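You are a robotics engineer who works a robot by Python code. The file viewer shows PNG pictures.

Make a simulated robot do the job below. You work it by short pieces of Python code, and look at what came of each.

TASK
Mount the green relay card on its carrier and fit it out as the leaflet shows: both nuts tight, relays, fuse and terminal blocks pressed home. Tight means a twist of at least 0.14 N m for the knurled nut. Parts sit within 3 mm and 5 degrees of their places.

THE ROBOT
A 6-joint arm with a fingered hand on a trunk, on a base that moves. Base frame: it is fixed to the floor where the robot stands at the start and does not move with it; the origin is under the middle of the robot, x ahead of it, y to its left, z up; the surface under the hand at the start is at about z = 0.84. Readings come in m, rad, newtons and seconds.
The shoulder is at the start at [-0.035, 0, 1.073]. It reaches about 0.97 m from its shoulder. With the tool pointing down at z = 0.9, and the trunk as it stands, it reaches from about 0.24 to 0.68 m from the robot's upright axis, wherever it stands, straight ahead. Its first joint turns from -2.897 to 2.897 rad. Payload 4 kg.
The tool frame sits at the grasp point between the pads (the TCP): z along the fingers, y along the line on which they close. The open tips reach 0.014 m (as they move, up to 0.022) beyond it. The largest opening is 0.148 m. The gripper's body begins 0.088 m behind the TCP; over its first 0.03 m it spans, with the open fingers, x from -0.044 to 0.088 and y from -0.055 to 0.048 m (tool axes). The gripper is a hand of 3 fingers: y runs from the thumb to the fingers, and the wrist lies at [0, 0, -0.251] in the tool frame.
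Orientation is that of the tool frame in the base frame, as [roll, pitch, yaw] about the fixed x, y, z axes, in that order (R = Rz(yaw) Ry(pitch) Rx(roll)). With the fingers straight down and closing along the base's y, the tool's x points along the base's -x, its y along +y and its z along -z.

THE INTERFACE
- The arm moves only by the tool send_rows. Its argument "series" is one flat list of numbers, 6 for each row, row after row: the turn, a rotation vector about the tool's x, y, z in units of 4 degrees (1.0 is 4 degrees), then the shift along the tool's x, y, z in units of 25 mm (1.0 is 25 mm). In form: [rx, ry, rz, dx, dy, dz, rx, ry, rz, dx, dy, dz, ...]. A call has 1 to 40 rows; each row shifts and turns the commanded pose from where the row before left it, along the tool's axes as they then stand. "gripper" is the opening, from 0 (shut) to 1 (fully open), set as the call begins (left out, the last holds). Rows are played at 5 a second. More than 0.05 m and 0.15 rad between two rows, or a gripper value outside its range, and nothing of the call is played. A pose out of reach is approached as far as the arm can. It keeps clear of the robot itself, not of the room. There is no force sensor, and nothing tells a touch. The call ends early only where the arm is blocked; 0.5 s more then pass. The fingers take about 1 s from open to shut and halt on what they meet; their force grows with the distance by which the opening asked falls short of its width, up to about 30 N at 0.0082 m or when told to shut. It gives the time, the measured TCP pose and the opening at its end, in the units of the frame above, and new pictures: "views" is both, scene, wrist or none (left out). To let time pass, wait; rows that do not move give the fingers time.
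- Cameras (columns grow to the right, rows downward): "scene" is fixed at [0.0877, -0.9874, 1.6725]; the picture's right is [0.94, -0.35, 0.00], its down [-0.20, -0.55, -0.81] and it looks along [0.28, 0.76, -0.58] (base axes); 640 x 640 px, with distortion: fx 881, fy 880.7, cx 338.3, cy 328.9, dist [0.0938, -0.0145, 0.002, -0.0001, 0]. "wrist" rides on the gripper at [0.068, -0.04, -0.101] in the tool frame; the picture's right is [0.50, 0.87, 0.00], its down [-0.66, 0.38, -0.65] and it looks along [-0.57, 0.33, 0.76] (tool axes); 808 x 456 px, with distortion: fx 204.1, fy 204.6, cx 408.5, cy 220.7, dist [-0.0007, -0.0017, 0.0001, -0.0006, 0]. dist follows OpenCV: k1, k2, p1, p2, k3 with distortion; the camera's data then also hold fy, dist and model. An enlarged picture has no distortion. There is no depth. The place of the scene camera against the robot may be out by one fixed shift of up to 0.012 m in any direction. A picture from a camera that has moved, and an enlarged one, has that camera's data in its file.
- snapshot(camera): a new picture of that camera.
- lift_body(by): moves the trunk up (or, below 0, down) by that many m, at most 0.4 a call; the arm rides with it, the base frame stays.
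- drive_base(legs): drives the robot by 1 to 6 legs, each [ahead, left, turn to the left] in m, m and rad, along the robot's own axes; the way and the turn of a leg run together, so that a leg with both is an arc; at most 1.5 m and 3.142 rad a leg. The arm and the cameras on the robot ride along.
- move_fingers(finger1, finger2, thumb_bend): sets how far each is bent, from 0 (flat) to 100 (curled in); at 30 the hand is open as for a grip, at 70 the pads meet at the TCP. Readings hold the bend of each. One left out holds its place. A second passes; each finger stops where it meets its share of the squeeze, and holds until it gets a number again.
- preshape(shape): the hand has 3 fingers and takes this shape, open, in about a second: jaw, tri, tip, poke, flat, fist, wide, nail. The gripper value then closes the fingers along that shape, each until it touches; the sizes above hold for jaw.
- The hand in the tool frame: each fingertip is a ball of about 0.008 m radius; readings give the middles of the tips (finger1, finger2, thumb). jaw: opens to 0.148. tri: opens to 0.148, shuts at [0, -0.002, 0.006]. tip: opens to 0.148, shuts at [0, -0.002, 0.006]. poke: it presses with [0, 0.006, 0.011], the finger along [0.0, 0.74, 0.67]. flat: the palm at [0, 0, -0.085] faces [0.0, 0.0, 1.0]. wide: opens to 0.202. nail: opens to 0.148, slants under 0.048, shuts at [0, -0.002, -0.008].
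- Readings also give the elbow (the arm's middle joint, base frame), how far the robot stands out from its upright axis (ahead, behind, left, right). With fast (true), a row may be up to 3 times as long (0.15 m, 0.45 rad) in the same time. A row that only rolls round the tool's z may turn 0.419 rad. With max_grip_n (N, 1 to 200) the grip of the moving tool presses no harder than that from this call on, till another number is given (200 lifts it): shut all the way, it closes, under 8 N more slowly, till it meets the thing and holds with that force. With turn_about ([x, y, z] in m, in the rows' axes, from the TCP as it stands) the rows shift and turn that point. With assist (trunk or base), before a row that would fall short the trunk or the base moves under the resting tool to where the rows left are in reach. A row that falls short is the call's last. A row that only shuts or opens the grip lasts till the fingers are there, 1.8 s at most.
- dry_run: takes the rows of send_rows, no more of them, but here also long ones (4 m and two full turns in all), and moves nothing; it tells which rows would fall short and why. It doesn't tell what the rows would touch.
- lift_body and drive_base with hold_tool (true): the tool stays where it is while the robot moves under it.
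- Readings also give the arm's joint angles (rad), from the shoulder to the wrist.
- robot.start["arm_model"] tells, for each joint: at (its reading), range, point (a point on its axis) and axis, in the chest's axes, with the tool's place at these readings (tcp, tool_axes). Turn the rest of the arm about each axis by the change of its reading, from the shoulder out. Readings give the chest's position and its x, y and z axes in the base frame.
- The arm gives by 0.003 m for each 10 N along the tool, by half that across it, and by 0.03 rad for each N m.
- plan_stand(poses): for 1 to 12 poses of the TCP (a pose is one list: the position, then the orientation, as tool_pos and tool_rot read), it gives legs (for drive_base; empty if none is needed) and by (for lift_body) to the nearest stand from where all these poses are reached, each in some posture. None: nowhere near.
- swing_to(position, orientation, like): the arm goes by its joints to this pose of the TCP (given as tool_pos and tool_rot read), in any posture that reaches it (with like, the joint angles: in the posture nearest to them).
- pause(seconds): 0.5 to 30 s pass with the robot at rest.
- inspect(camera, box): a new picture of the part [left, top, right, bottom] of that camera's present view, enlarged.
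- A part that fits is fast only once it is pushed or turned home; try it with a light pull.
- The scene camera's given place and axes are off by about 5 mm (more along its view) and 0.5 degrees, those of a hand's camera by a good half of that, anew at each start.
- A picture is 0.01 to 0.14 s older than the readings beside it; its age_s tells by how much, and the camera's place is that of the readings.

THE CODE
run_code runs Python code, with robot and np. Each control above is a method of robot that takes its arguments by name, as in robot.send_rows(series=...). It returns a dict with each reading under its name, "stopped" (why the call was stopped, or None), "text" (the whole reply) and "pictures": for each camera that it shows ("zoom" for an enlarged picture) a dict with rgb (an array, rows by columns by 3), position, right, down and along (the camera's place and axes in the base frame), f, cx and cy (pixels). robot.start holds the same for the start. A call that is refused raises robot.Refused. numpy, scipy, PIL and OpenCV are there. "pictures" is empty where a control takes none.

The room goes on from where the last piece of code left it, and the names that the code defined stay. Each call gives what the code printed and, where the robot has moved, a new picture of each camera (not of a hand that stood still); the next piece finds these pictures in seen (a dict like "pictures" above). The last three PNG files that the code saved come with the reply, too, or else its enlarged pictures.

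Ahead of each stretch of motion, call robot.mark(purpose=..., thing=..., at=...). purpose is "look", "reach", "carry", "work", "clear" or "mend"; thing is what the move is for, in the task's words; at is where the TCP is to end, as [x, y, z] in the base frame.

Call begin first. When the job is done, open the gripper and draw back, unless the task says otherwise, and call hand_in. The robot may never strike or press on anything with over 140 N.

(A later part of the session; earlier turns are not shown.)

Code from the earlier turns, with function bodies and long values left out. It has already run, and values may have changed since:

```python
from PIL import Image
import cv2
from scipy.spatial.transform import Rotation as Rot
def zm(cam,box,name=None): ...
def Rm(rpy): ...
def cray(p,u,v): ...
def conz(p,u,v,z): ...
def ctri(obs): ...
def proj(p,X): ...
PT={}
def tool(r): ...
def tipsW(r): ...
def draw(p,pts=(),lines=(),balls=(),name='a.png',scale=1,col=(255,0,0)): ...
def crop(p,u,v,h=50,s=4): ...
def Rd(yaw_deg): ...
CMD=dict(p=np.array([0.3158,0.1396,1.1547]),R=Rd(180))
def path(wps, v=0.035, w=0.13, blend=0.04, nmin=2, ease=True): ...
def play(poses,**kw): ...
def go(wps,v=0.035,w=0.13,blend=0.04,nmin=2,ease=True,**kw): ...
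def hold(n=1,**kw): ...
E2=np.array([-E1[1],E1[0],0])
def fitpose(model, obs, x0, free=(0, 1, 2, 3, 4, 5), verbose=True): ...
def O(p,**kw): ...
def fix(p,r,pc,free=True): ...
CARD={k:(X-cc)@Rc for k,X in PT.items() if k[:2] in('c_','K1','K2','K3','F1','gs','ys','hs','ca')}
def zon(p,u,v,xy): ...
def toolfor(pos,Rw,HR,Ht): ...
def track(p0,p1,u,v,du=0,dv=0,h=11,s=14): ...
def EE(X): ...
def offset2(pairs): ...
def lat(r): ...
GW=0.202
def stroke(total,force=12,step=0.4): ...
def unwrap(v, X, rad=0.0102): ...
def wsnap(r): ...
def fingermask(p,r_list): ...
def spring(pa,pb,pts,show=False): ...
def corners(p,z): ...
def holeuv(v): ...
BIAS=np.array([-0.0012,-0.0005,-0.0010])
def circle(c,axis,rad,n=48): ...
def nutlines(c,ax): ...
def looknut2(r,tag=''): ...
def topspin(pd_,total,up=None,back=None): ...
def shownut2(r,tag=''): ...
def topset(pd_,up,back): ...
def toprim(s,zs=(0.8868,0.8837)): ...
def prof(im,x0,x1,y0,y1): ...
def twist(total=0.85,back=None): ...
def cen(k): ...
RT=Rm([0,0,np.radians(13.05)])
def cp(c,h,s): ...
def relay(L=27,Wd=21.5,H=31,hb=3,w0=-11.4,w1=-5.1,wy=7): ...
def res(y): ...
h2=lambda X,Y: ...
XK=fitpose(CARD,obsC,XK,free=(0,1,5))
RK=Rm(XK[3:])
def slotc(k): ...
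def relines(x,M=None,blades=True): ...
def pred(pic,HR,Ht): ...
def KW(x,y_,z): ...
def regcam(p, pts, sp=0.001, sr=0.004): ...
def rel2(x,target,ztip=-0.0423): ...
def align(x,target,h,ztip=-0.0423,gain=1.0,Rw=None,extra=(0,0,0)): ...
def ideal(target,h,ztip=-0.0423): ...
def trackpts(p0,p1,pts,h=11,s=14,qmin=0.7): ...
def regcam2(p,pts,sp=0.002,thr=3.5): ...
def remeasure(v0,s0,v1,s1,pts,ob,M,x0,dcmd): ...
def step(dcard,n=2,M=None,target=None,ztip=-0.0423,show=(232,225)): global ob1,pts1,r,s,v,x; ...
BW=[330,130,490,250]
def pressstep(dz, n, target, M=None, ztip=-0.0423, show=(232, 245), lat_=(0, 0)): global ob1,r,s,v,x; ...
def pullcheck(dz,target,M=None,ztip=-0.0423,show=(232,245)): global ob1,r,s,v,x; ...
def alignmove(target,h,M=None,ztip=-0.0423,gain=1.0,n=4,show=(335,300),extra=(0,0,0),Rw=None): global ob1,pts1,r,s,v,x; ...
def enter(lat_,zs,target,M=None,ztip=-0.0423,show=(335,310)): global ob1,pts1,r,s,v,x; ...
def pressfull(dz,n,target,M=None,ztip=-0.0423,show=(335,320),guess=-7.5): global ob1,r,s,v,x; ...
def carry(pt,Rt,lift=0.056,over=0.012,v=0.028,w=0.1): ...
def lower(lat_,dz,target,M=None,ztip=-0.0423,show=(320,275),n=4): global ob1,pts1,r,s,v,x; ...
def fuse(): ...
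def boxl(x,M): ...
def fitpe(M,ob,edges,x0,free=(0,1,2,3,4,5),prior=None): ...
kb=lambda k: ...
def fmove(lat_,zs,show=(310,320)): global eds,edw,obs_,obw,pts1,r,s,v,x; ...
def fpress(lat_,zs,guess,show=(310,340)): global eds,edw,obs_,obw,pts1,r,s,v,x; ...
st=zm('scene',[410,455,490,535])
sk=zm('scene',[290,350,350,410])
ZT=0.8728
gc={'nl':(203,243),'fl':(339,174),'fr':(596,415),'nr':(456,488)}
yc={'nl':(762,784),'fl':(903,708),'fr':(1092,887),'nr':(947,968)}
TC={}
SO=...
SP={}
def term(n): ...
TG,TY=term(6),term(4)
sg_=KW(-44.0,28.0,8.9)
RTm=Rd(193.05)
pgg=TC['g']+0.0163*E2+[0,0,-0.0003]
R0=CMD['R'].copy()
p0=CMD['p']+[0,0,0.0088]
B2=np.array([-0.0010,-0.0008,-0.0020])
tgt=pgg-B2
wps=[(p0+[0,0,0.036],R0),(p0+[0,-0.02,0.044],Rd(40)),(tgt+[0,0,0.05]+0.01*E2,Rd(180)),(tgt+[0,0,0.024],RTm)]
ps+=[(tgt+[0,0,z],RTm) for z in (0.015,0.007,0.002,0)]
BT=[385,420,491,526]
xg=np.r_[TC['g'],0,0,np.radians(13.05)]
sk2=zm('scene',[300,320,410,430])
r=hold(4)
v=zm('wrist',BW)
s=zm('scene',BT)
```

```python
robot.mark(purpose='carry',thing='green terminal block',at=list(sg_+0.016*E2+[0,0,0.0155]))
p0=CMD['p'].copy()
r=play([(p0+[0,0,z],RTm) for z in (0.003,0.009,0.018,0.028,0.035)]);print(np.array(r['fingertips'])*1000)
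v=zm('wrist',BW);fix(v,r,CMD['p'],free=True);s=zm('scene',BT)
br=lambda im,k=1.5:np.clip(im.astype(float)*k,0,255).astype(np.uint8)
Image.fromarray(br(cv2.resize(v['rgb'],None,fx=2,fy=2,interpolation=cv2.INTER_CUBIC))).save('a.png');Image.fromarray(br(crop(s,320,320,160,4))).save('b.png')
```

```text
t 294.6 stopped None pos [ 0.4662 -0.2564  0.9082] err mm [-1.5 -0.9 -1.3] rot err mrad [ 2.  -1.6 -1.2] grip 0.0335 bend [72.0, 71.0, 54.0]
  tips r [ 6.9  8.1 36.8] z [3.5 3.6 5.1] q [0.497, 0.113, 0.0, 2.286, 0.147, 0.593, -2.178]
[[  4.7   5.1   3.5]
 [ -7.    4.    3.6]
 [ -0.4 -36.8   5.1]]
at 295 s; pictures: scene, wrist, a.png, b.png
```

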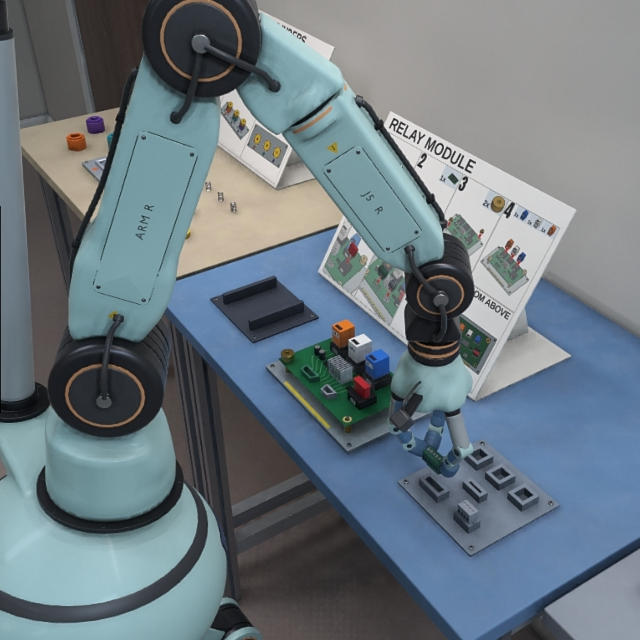

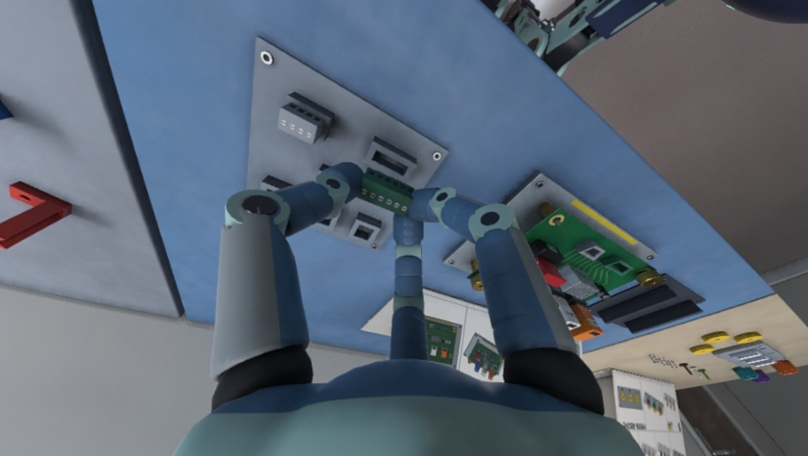

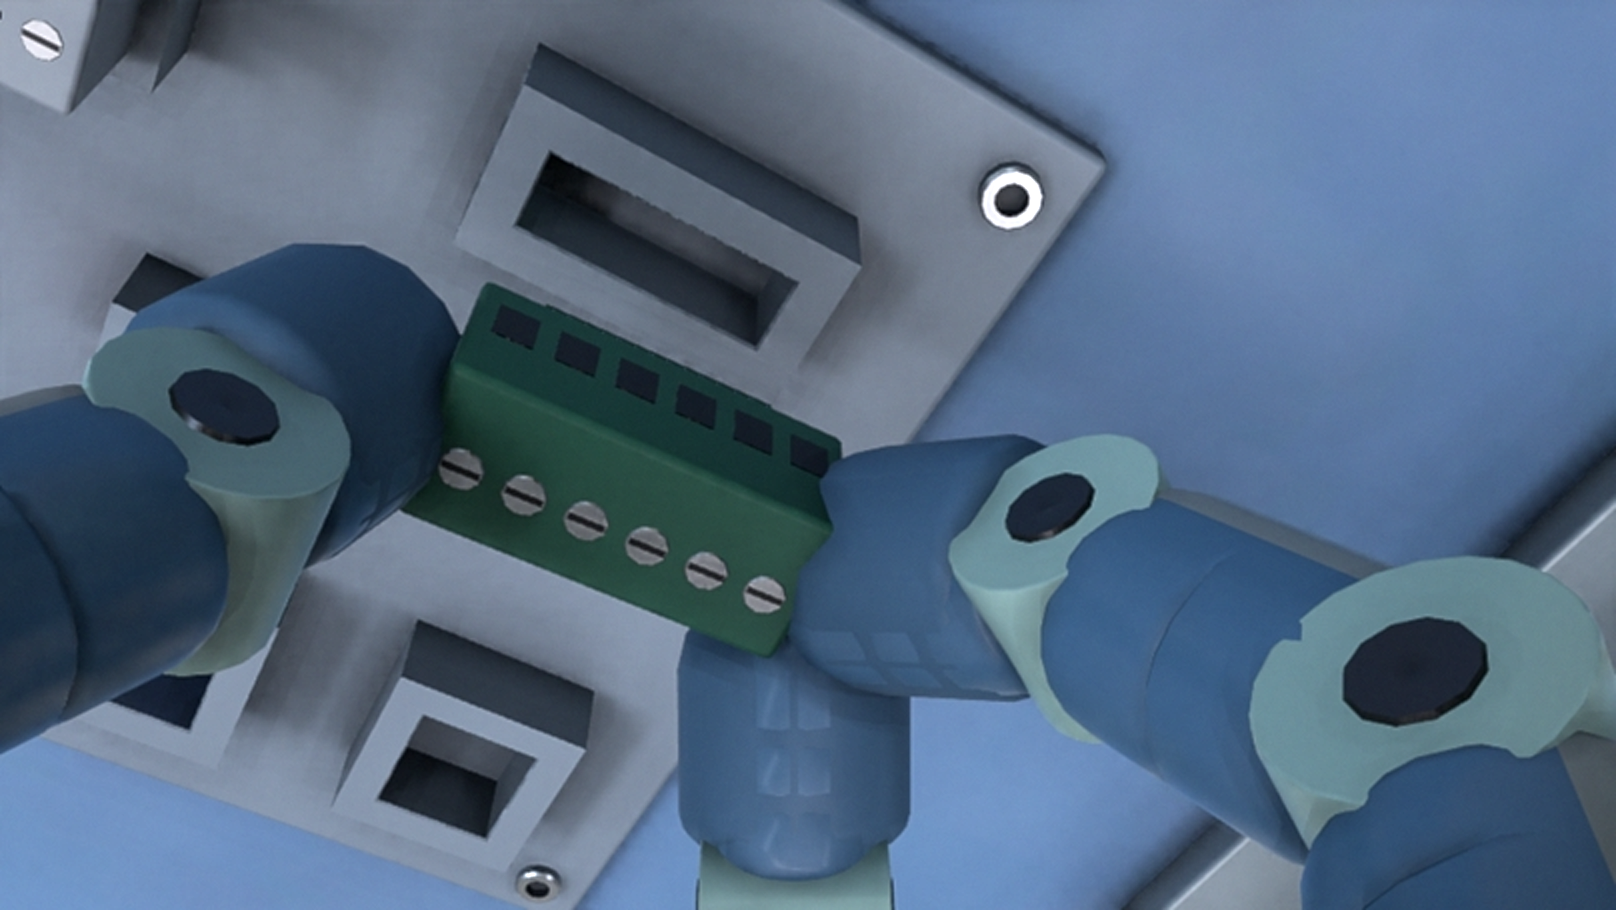

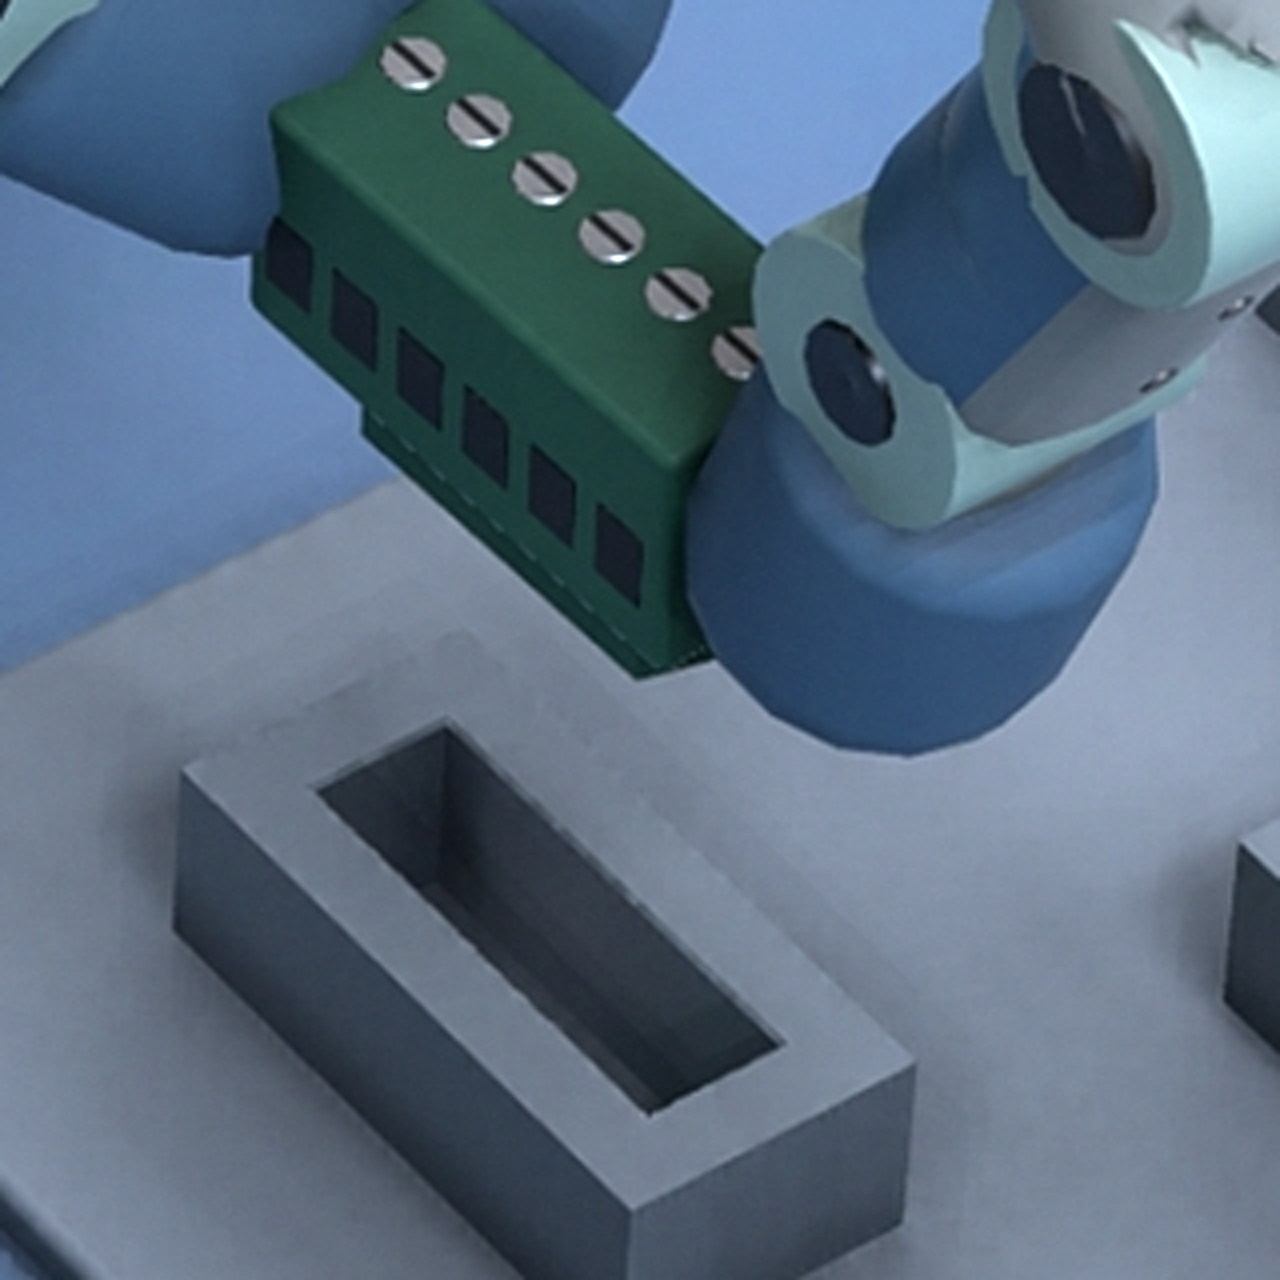

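```python
gn=lambda a,b:TC['g']+RT@np.array([a-0.2,b-0.2,-15.6])/1000
pts=[(gn(-9.35,-18.9),*h2(526,84)),(gn(-9.35,18.9),*h2(861,266)),(gn(9.35,-18.9),*h2(455,241)),(PT['t_nl'],*h2(1011,199)),(PT['t_fl'],*h2(538,884)),(TC['y']+RT@TY['s1'],*h2(42,39))]
regcam2(v,pts,sp=0.002)
fs=cp((320,320),160,4)
obv=O(v,s6=h2(461,468),s5=h2(523,495),s4=h2(585.5,520.5),s3=h2(646,546),s2=h2(706,570),s1=h2(764,594),w6=h2(516,327),w5=h2(577,354),w4=h2(637,380),w3=h2(696,406),w2=h2(753,431),w1=h2(809,456),bnr=h2(487,281),bnl=h2(842,441),fl=h2(770,659))
obs2=O(s,s1=fs(412,62),s2=fs(478,120),s3=fs(544,178),s4=fs(611,236),s5=fs(678,293),w1=fs(289,264),w2=fs(354,320),w3=fs(420,378),w4=fs(485,438),w5=fs(552,496),w6=fs(619,555),bnl=fs(250,300),nr=fs(674,470))
x=fitpose(TG,obv+obs2,xg+[0,0,0.036,0,0,0]);Rx=Rm(x[3:])
print(np.degrees(Rot.from_matrix(RT.T@Rx).as_rotvec()).round(2))
for a,b in (((548,305),(637,680)),((771,406),(362,434))):
    X,e=ctri([(v,*h2(*a)),(s,*fs(*b))]);print('plug',(Rx.T@(X-x[:3])*1000).round(2),e)
Rtool,ot=tool(r)
HRg,Htg=CMD['R'].T@Rx,CMD['R'].T@(x[:3]-CMD['p']);print(Htg*1000)
```

```text
cam shift mm [-0.62 -3.38 -1.45] mrad [-0.  -3.   5.3] res [-0.4 -0.3 -0.4 -1.  -0.8  0.6  0.2 -0.   0.4  0.9  0.9 -0. ]
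pos [ 0.4675 -0.274   0.9094] deg [ 2.55 -4.61 16.39] rms 0.54 max 1.4
[ 2.68 -4.54  3.44]
plug [ -3.7  -10.68 -23.21] [0.07, 0.07]
plug [ -3.48  10.8  -23.58] [0.07, 0.07]
[  4.2712 -17.9307   0.0618]
at 295 s; pictures: none, as the robot has not moved
```

```python
ZP=-0.0234
pt,Rt=toolfor(sg_+[0,0,-ZP+0.007],RK,HRg,Htg)
p0=CMD['p'].copy();dirn=(pt-p0)*[1,1,0];dirn/=np.linalg.norm(dirn)
print(pt,np.degrees(Rot.from_matrix(Rt).as_euler('xyz')))
r=go([(p0+[0,0,0.034]+0.012*dirn,RTm),(pt+[0,0,0.028]-0.015*dirn,Rt),(pt,Rt)],v=0.03,w=0.1,blend=0.025);print(np.array(r['fingertips'])*1000)
BK=[258,312,364,418]
v_old,s_old=v,s
v=zm('wrist',BW);fix(v,r,CMD['p'],free=True);s=zm('scene',BK)
Image.fromarray(br(cv2.resize(v['rgb'],None,fx=2,fy=2,interpolation=cv2.INTER_CUBIC))).save('a.png');Image.fromarray(br(crop(s,320,320,160,4))).save('b.png')
```

```text
[ 0.3892 -0.0074  0.9088] [-177.1786   -4.4513 -170.8379]
t 297.7 stopped None pos [ 0.3898 -0.0053  0.9067] err mm [ 0.6  2.1 -2.1] rot err mrad [ 3.5  0.9 -3.6] grip 0.0339 bend [72.0, 70.0, 53.0]
  tips r [ 6.2  8.1 36.8] z [1.5 5.3 5.1] q [-0.344, 0.07, 0.0, 2.347, -0.115, 0.656, -1.063]
[[  3.8   4.9   1.5]
 [ -7.7   2.6   5.3]
 [ -0.4 -36.8   5.1]]
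at 298 s; pictures: scene, wrist, a.png, b.png
```

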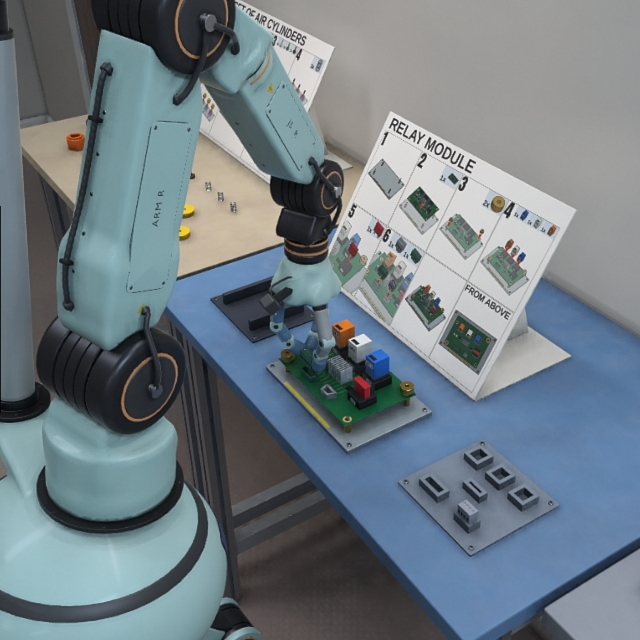

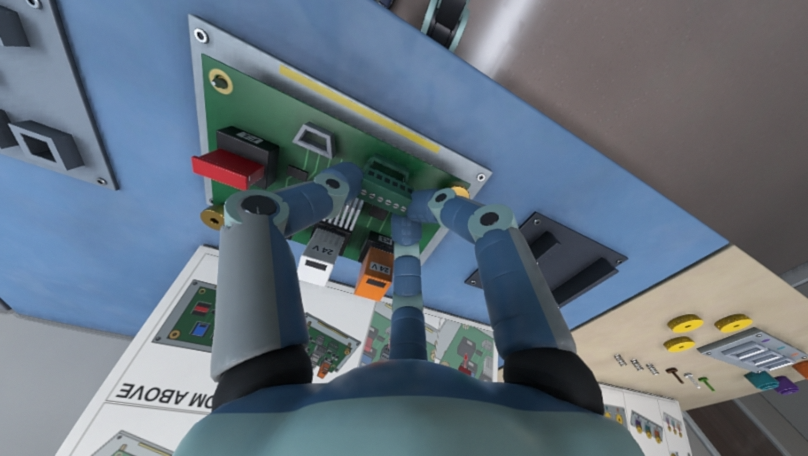

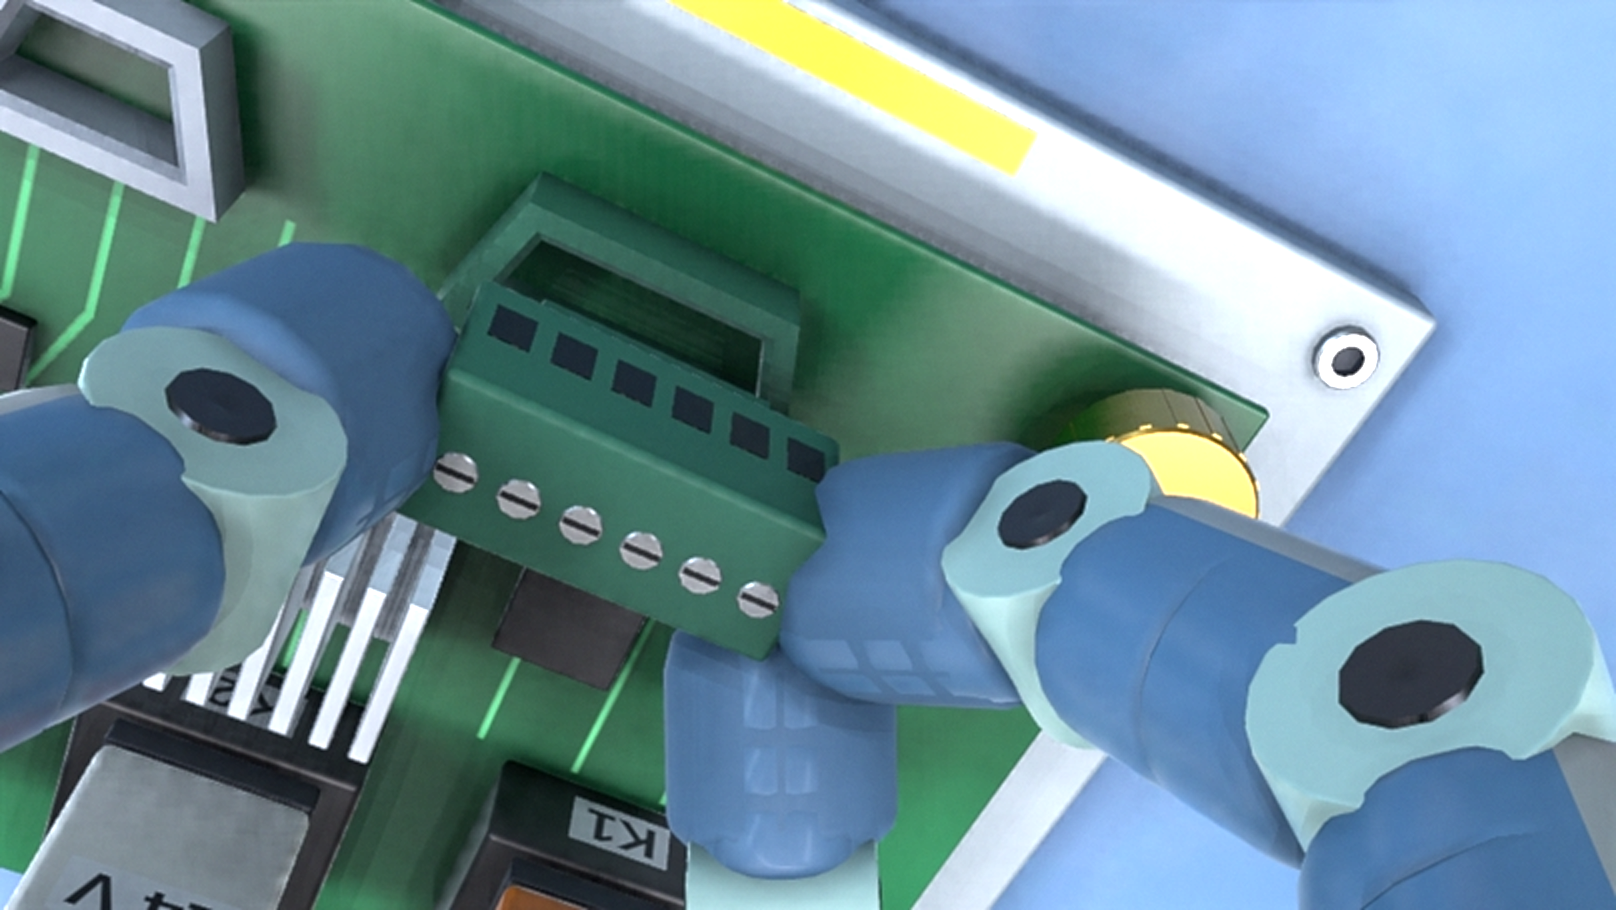

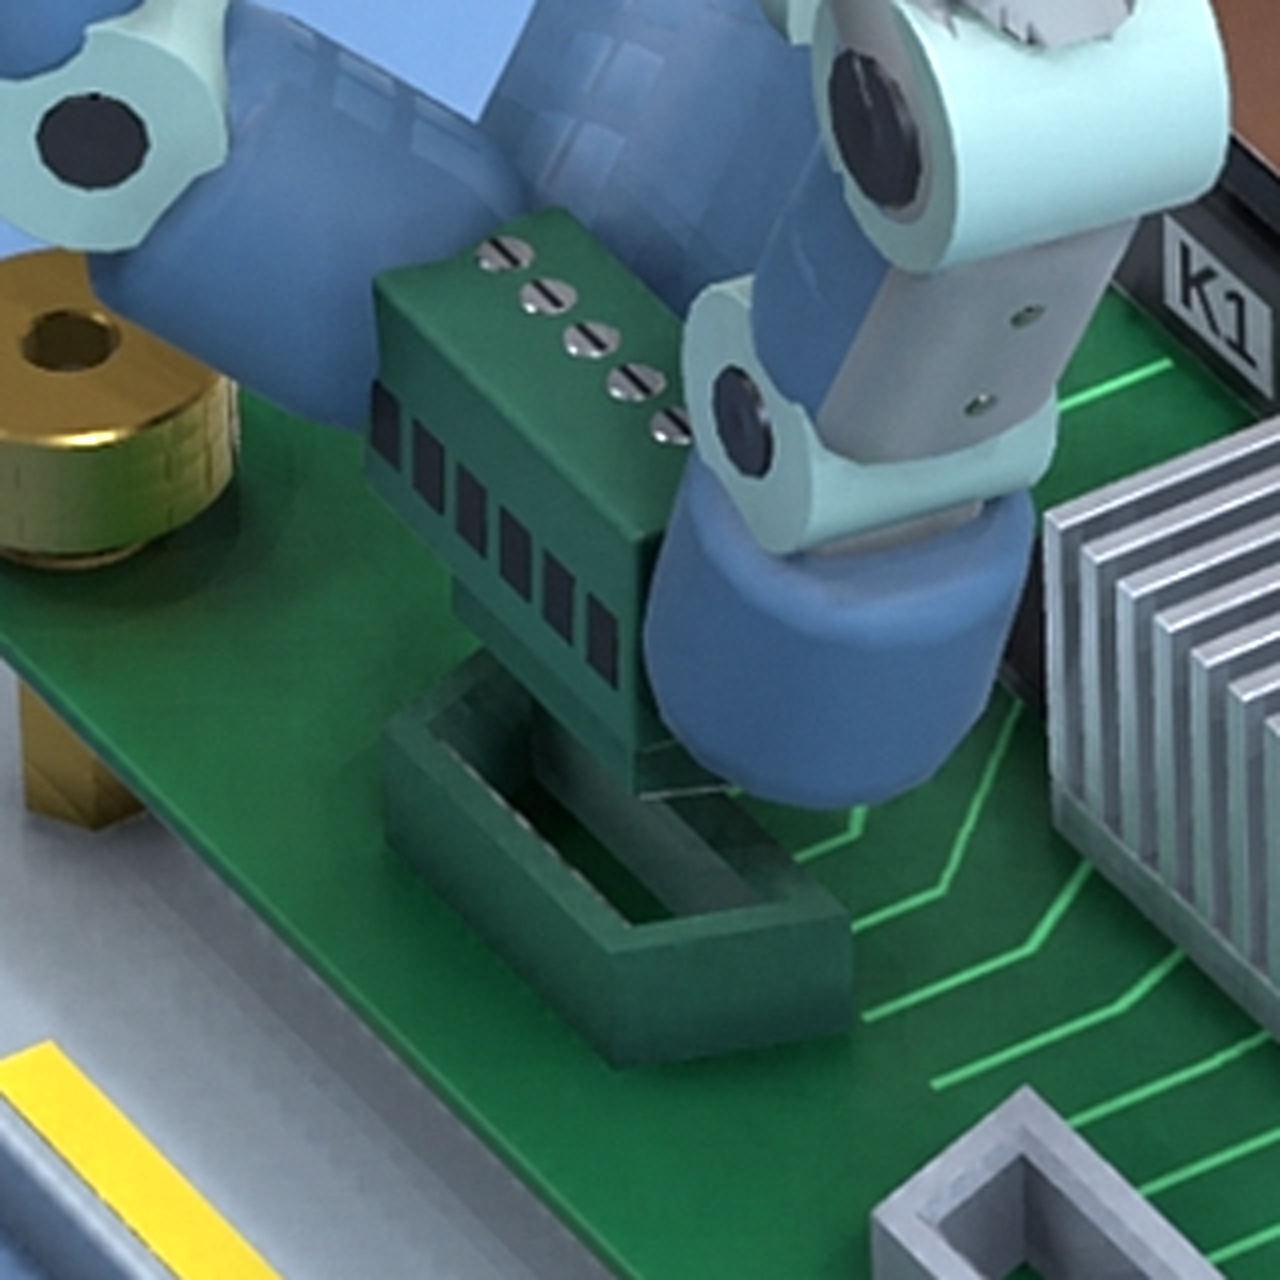

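```python
TG['pnl']=np.array([-3.6,10.75,-23.4])/1000;TG['pnr']=np.array([-3.6,-10.75,-23.4])/1000
pts=[(SP['y']['nl'],*h2(200,50)),(SP['y']['fl'],*h2(216,222)),(SP['g']['nr']*[1,1,0]+[0,0,XK[2]],*h2(543,171)),(SP['g']['nl']*[1,1,0]+[0,0,XK[2]],*h2(800,292)),
 (PT['s_nl'],*h2(1346,358)),(XK[:3]+RK@CARD['c_nl'],*h2(1270,412)),(XK[:3]+RK@CARD['hs_fl'],*h2(367,763)),(XK[:3]+RK@CARD['hs_nl'],*h2(431,609))]
pts1=regcam2(v,pts,sp=0.002)
ob1=O(v,s6=h2(455,472),s5=h2(518,498.5),s4=h2(580,525),s3=h2(641,550),s2=h2(700,576),s1=h2(758,600),w6=h2(513,328),w5=h2(574,356),w4=h2(634,383),w3=h2(692,410),w2=h2(750,436),w1=h2(806,460),bnr=h2(485,279),bnl=h2(839,441),fl=h2(763,662),pnr=h2(545,299),pnl=h2(768,402))\
 +O(s,s1=fs(504,254),s2=fs(548,296),s3=fs(591,339),s4=fs(636,382),w1=fs(386,426),w2=fs(428,467),w3=fs(472,510),w4=fs(515,553),w5=fs(559,597),w6=fs(602,641),nl=fs(372,277),nr=fs(640,543),bnl=fs(364,478),pnl=fs(452,612),pnr=fs(637,797))
x=fitpose(TG,ob1,np.r_[sg_+[0,0,0.03],XK[3:]]);rel2(x,sg_,ZP)
```

```text
cam shift mm [ 0.33 -1.71 -0.83] mrad [-3.   1.7  4. ] res [-1.1 -1.   0.7  1.9 -0.   0.5 -0.4 -1.3 -0.5 -0.6  0.7  2.1  4.  -0.9 -1.   0.3]
cam shift mm [ 0.09 -1.7  -0.64] mrad [-2.9  0.5  2.7] res [-0.6 -0.7  1.3  2.   0.2  0.4 -0.3 -1.6 -0.5 -1.3  0.6  1.5 -0.5 -0.1]
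pos [ 0.3901 -0.0233  0.9096] deg [-0.41  2.68 11.74] rms 0.82 max 2.8
tip off (card axes) mm [1.6  1.75 6.72] top off [ 2.69  1.9  30.09] rot deg [-0.39  2.68 -0.96]
at 298 s; pictures: none, as the robot has not moved
```

```python
alignmove(sg_,0.0012,M=TG,ztip=ZP,show=(305,330))
Image.fromarray(br(crop(s,305,335,125,4))).save('a.png');Image.fromarray(br(crop(v,325,200,125,4))).save('b.png');print(np.array(r['fingertips'])*1000)
```

```text
t 298.8 stopped None pos [ 0.3865 -0.0093  0.9019] err mm [-0.3  0.6 -1.6] rot err mrad [-1.5  4.5 -2.6] grip 0.0339 bend [72.0, 70.0, 53.0]
  tips r [ 6.2  8.1 36.8] z [1.5 5.3 5.1] q [-0.347, 0.056, 0.0, 2.395, -0.147, 0.585, -1.045]
cam shift mm [ 0.08 -2.03 -1.12] mrad [-1.4  0.8  1.1] res [-0.5 -0.9  1.6  2.6 -0.1  0.6 -0.6 -1.8 -0.5 -1.   0.9  2.3 -0.4 -0.5]
7 28 32
pos [ 0.3877 -0.0264  0.9036] deg [-0.97  0.14 12.1 ] rms 4.06 max 12.6
tip off (card axes) mm [-0.42 -1.01  0.74] top off [-0.36 -0.62 24.13] rot deg [-0.97  0.15 -0.62]
[[  3.8   4.9   1.5]
 [ -7.7   2.6   5.3]
 [ -0.4 -36.8   5.1]]
at 299 s; pictures: scene, wrist, a.png, b.png
```

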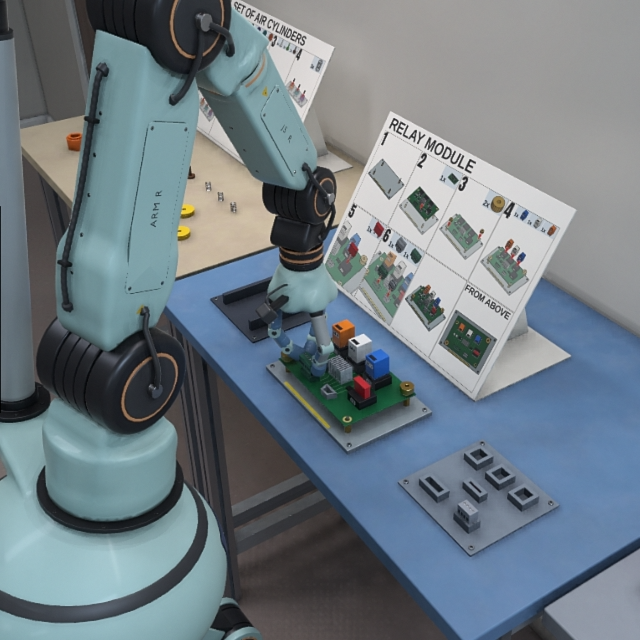

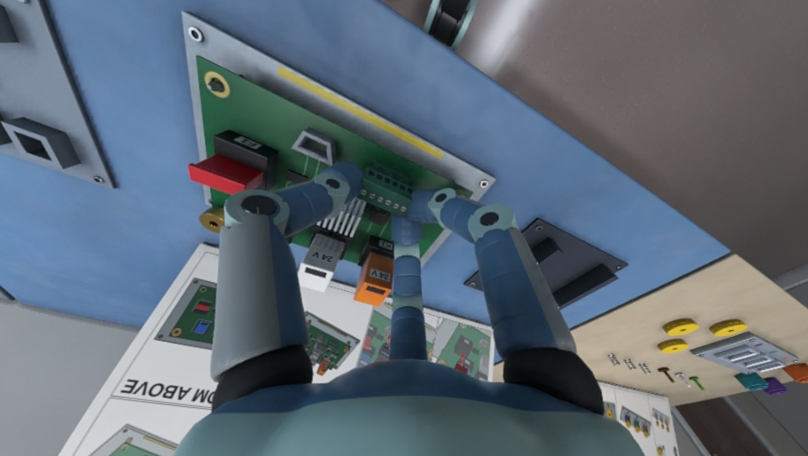

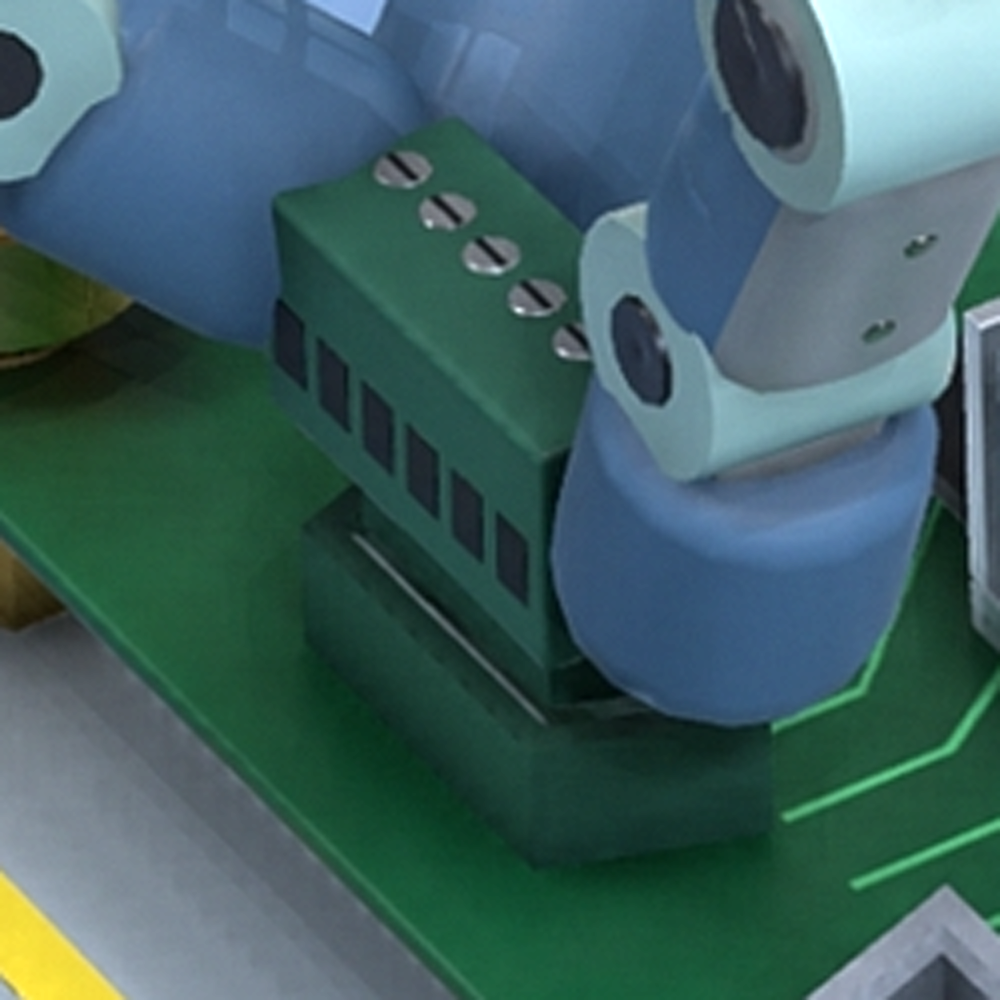

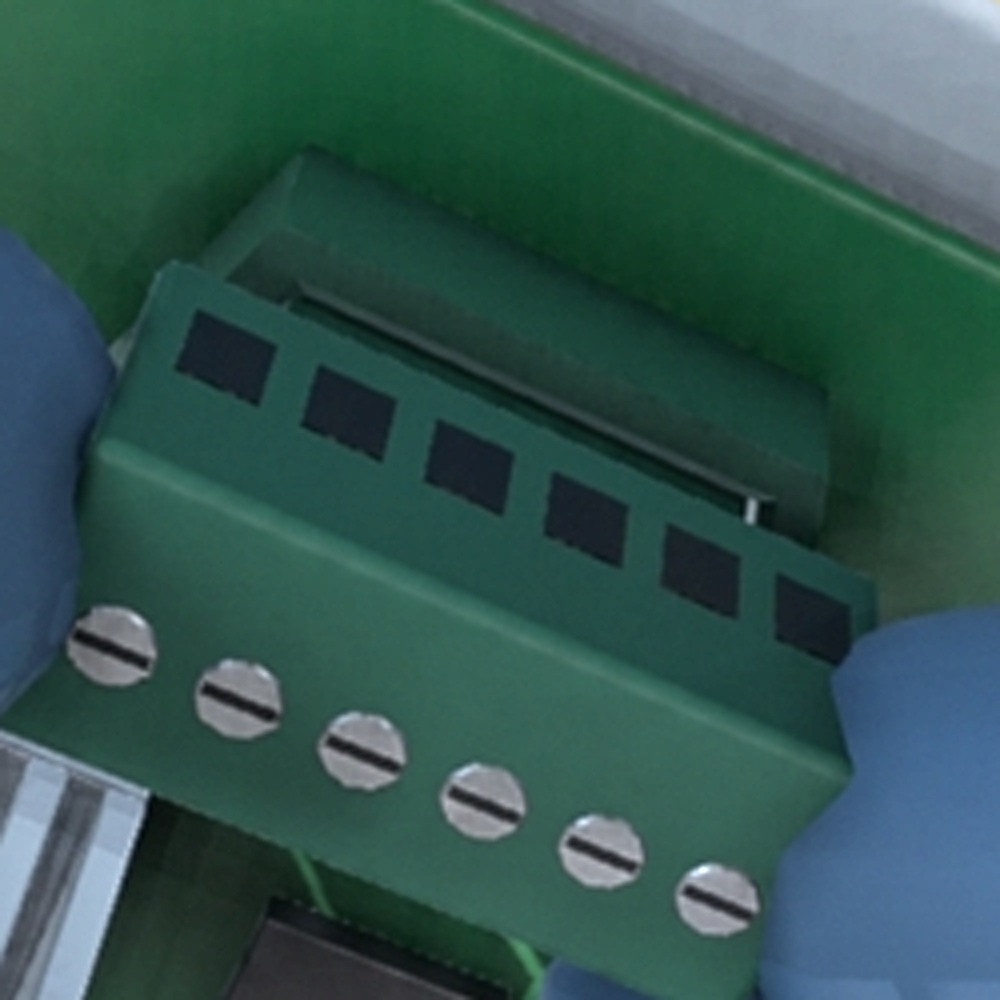

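```python
def clean(M,ob,x0,thr=3.0,free=(0,1,2,3,4,5)):
    ob=list(ob)
    while True:
        x=fitpose(M,ob,x0,free=free,verbose=False);R=Rm(x[3:])
        e=[np.linalg.norm(proj(p,x[:3]+R@M[k])[0]-(u,v_)) for p,k,u,v_ in ob]
        if max(e)<thr or len(ob)<8: break
        ob.pop(int(np.argmax(e)))
    print('n',len(ob),'scene',sum(p is s for p,*_ in ob),'rms',np.sqrt(np.mean(np.square(e))).round(2));return x,ob
fs=cp((305,335),125,4)
ob1=[o for o in ob1 if o[0] is v]+O(s,s1=fs(402,168),s2=fs(447,211),s3=fs(491,254),s4=fs(536,297),w1=fs(290,345),w2=fs(333,385),w3=fs(377,428),w4=fs(422,471),w5=fs(467,515),w6=fs(512,558),nl=fs(271,195),nr=fs(543,461),pnr=fs(552,712))
x,ob1=clean(TG,ob1,x);rel2(x,sg_,ZP)
```

```text
n 25 scene 12 rms 0.65
tip off (card axes) mm [-1.07 -0.75  1.09] top off [-0.56 -0.71 24.49] rot deg [-0.1   1.26  0.1 ]
at 299 s; pictures: none, as the robot has not moved
```

```python
robot.mark(purpose='work',thing='green terminal block',at=list(CMD['p']+BIAS-[0,0,0.009]))
def tmove(lat_,zs,target,M,guess,show=(305,345),showv=(325,200)):
    global x,v,s,pts1,ob1,r
    dl=RK@np.array([lat_[0],lat_[1],0])/1000;v0,s0=v,s;p0=CMD['p'].copy()
    r=play([(p0+dl+[0,0,z/1000],CMD['R']) for z in zs])
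    v=zm('wrist',BW);fix(v,r,CMD['p'],free=False);s=zm('scene',BK)
    try:
        pts1=regcam2(v,trackpts(v0,v,pts1,s=16))
        xg=x.copy();xg[:3]+=dl+[0,0,guess/1000];R=Rm(x[3:]);o1=[]
        for p,k,u,v_ in ob1:
            pn_=v if p is v0 else s
            d=np.zeros(2) if p is v0 else proj(s,xg[:3]+R@M[k])[0]-proj(s0,x[:3]+R@M[k])[0]
            a,b,q=track(p,pn_,u,v_,d[0],d[1],h=7,s=12 if p is v0 else 8)
            if q>0.8: o1.append((pn_,k,a,b))
        x,ob1=clean(M,o1,xg);rel2(x,target,ZP)
    except Exception as e: print('fit failed',e)
    print(np.array(r['fingertips'])*1000)
    Image.fromarray(br(crop(s,*show,125,4))).save('a.png');Image.fromarray(br(crop(v,*showv,125,4))).save('b.png')
tmove((0.9,0.7),(-0.4,-1.5,-3,-4.6,-4.6),sg_,TG,-4)
```

```text
t 300.3 stopped None pos [ 0.387  -0.0088  0.8965] err mm [-0.5  0.2 -2.4] rot err mrad [-1.9 -4.7 -4.5] grip 0.0339 bend [72.0, 70.0, 53.0]
  tips r [ 6.2  8.1 36.8] z [1.5 5.3 5.1] q [-0.351, 0.068, 0.0, 2.4, -0.162, 0.564, -1.026]
cam shift mm [ 0.52 -1.84 -0.08] mrad [-2.3  0.2  2.4] res [-0.7 -0.8  1.9  3.2 -0.2  0.5 -0.2 -2.2 -0.6 -1.2  0.8  2.5 -0.4 -0.4]
cam shift mm [ 0.36 -1.81  0.08] mrad [-2.7  0.1  1.1] res [-0.1  0.1 -0.   1.  -0.1 -1.9 -0.6 -1.2  0.7  2.4  0.1 -0.2]
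n 24 scene 11 rms 0.72
tip off (card axes) mm [-0.2  -0.43 -3.87] top off [ 0.24 -0.22 19.53] rot deg [-0.52  1.09  0.17]
[[  3.8   4.9   1.5]
 [ -7.7   2.6   5.3]
 [ -0.4 -36.8   5.1]]
at 300 s; pictures: scene, wrist, a.png, b.png
```

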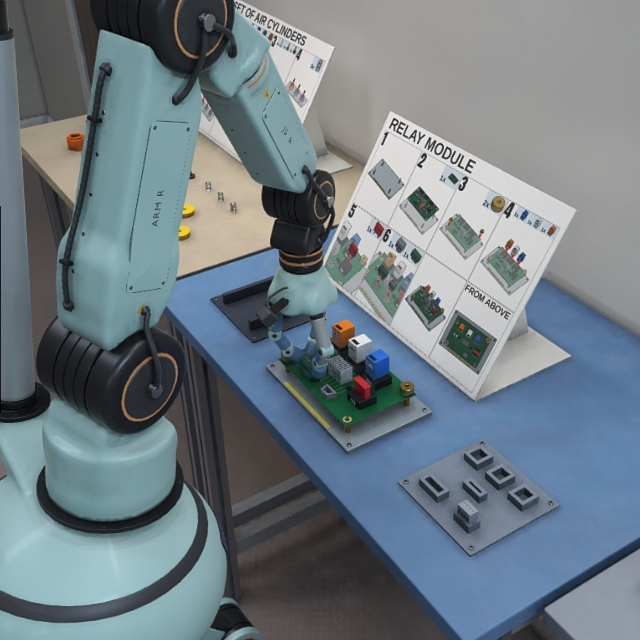

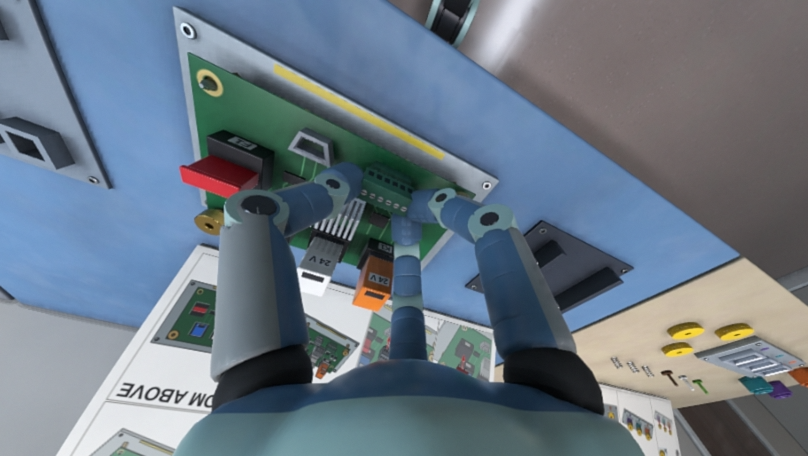

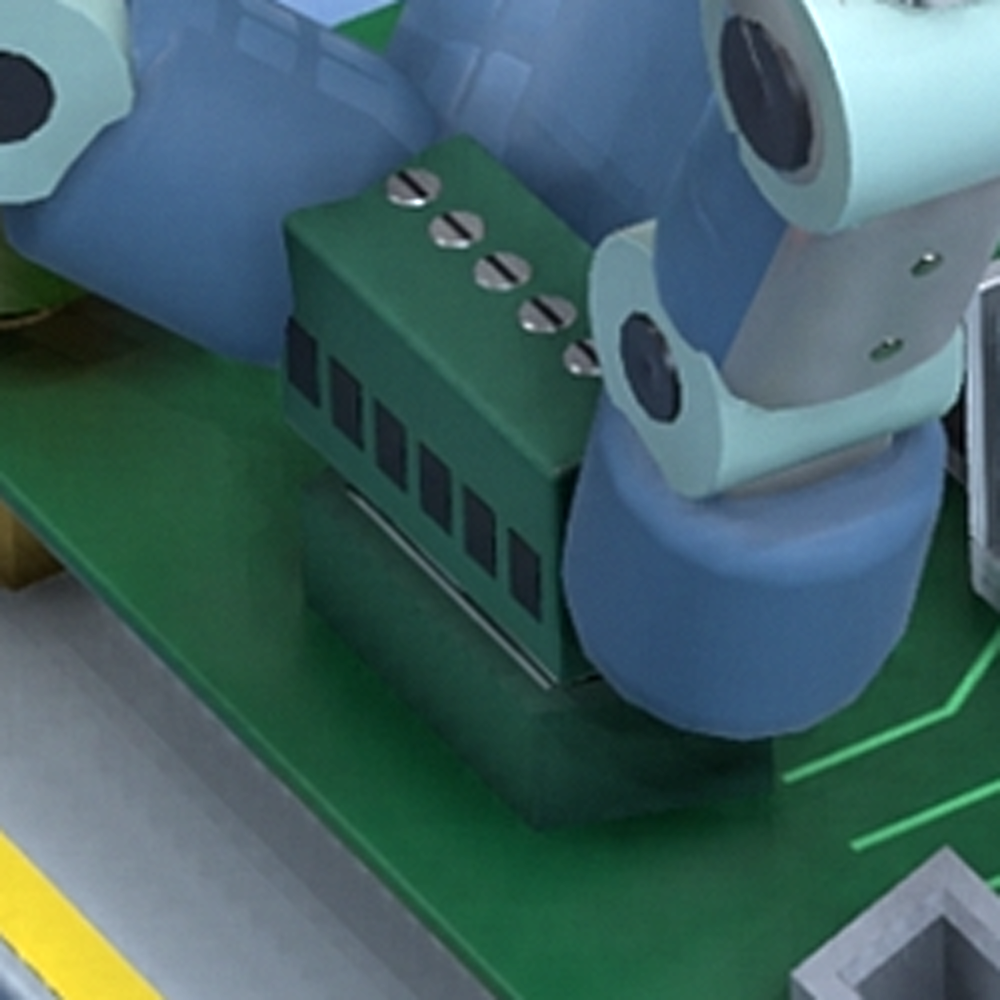

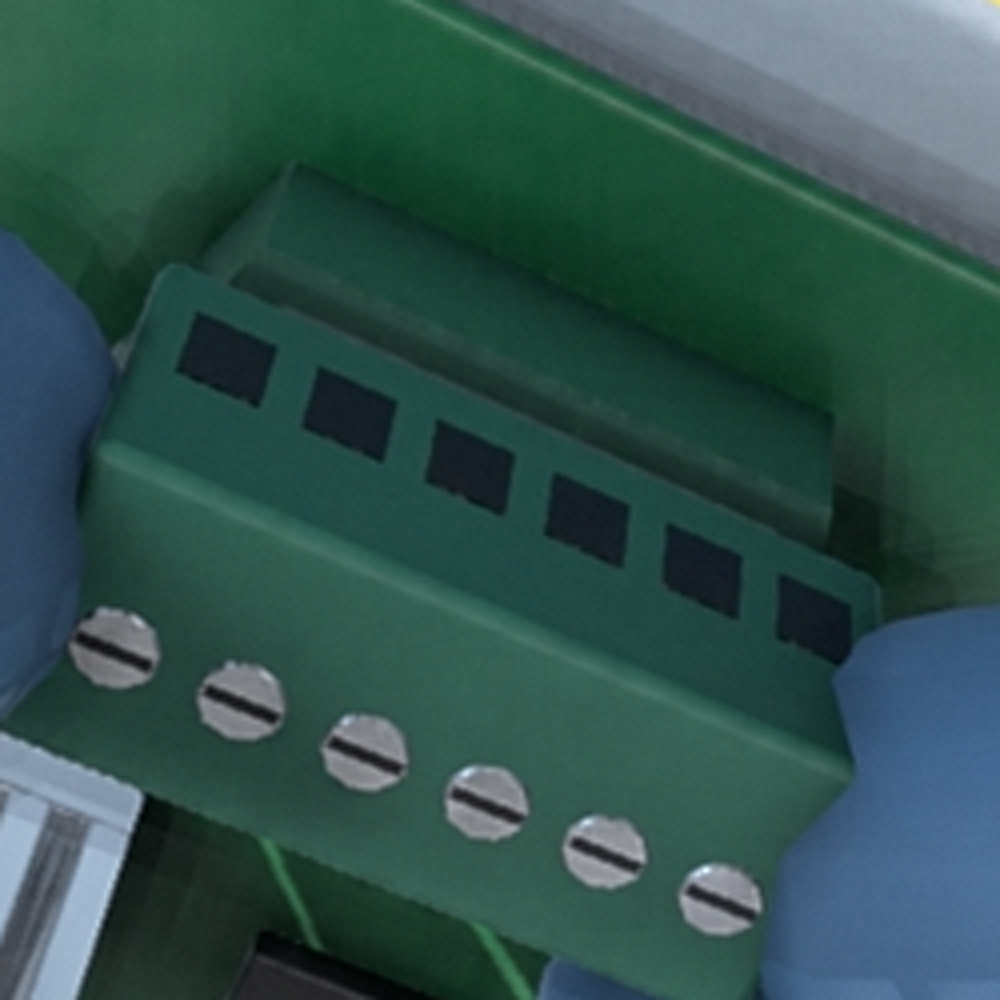

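```python
tmove((0,0.2),(-1.8,-3.6,-5.4,-7.2,-9,-10.8,-10.8),sg_,TG,-3.8,show=(305,355))
```

```text
t 302.0 stopped None pos [ 0.3877 -0.01    0.8904] err mm [ 0.3 -1.2  2.3] rot err mrad [-5.6 -6.4 -6.4] grip 0.0345 bend [72.0, 71.0, 53.0]
  tips r [ 6.6  7.3 36.8] z [1.9 4.7 5.1] q [-0.353, 0.084, 0.0, 2.4, -0.176, 0.55, -1.009]
cam shift mm [-0.12 -0.99  0.82] mrad [-2.6 -0.2  0.3] res [-0.1 -0.1 -0.7  0.7  0.6 -0.9 -0.8 -1.2  0.5  2.4  0.3 -0.1]
n 24 scene 11 rms 0.97
tip off (card axes) mm [-0.54  0.02 -7.09] top off [-0.25 -0.19 16.31] rot deg [0.51 0.72 0.83]
[[  3.    5.9   1.9]
 [ -6.7   2.8   4.7]
 [ -0.4 -36.8   5.1]]
at 302 s; pictures: scene, wrist, a.png, b.png
```

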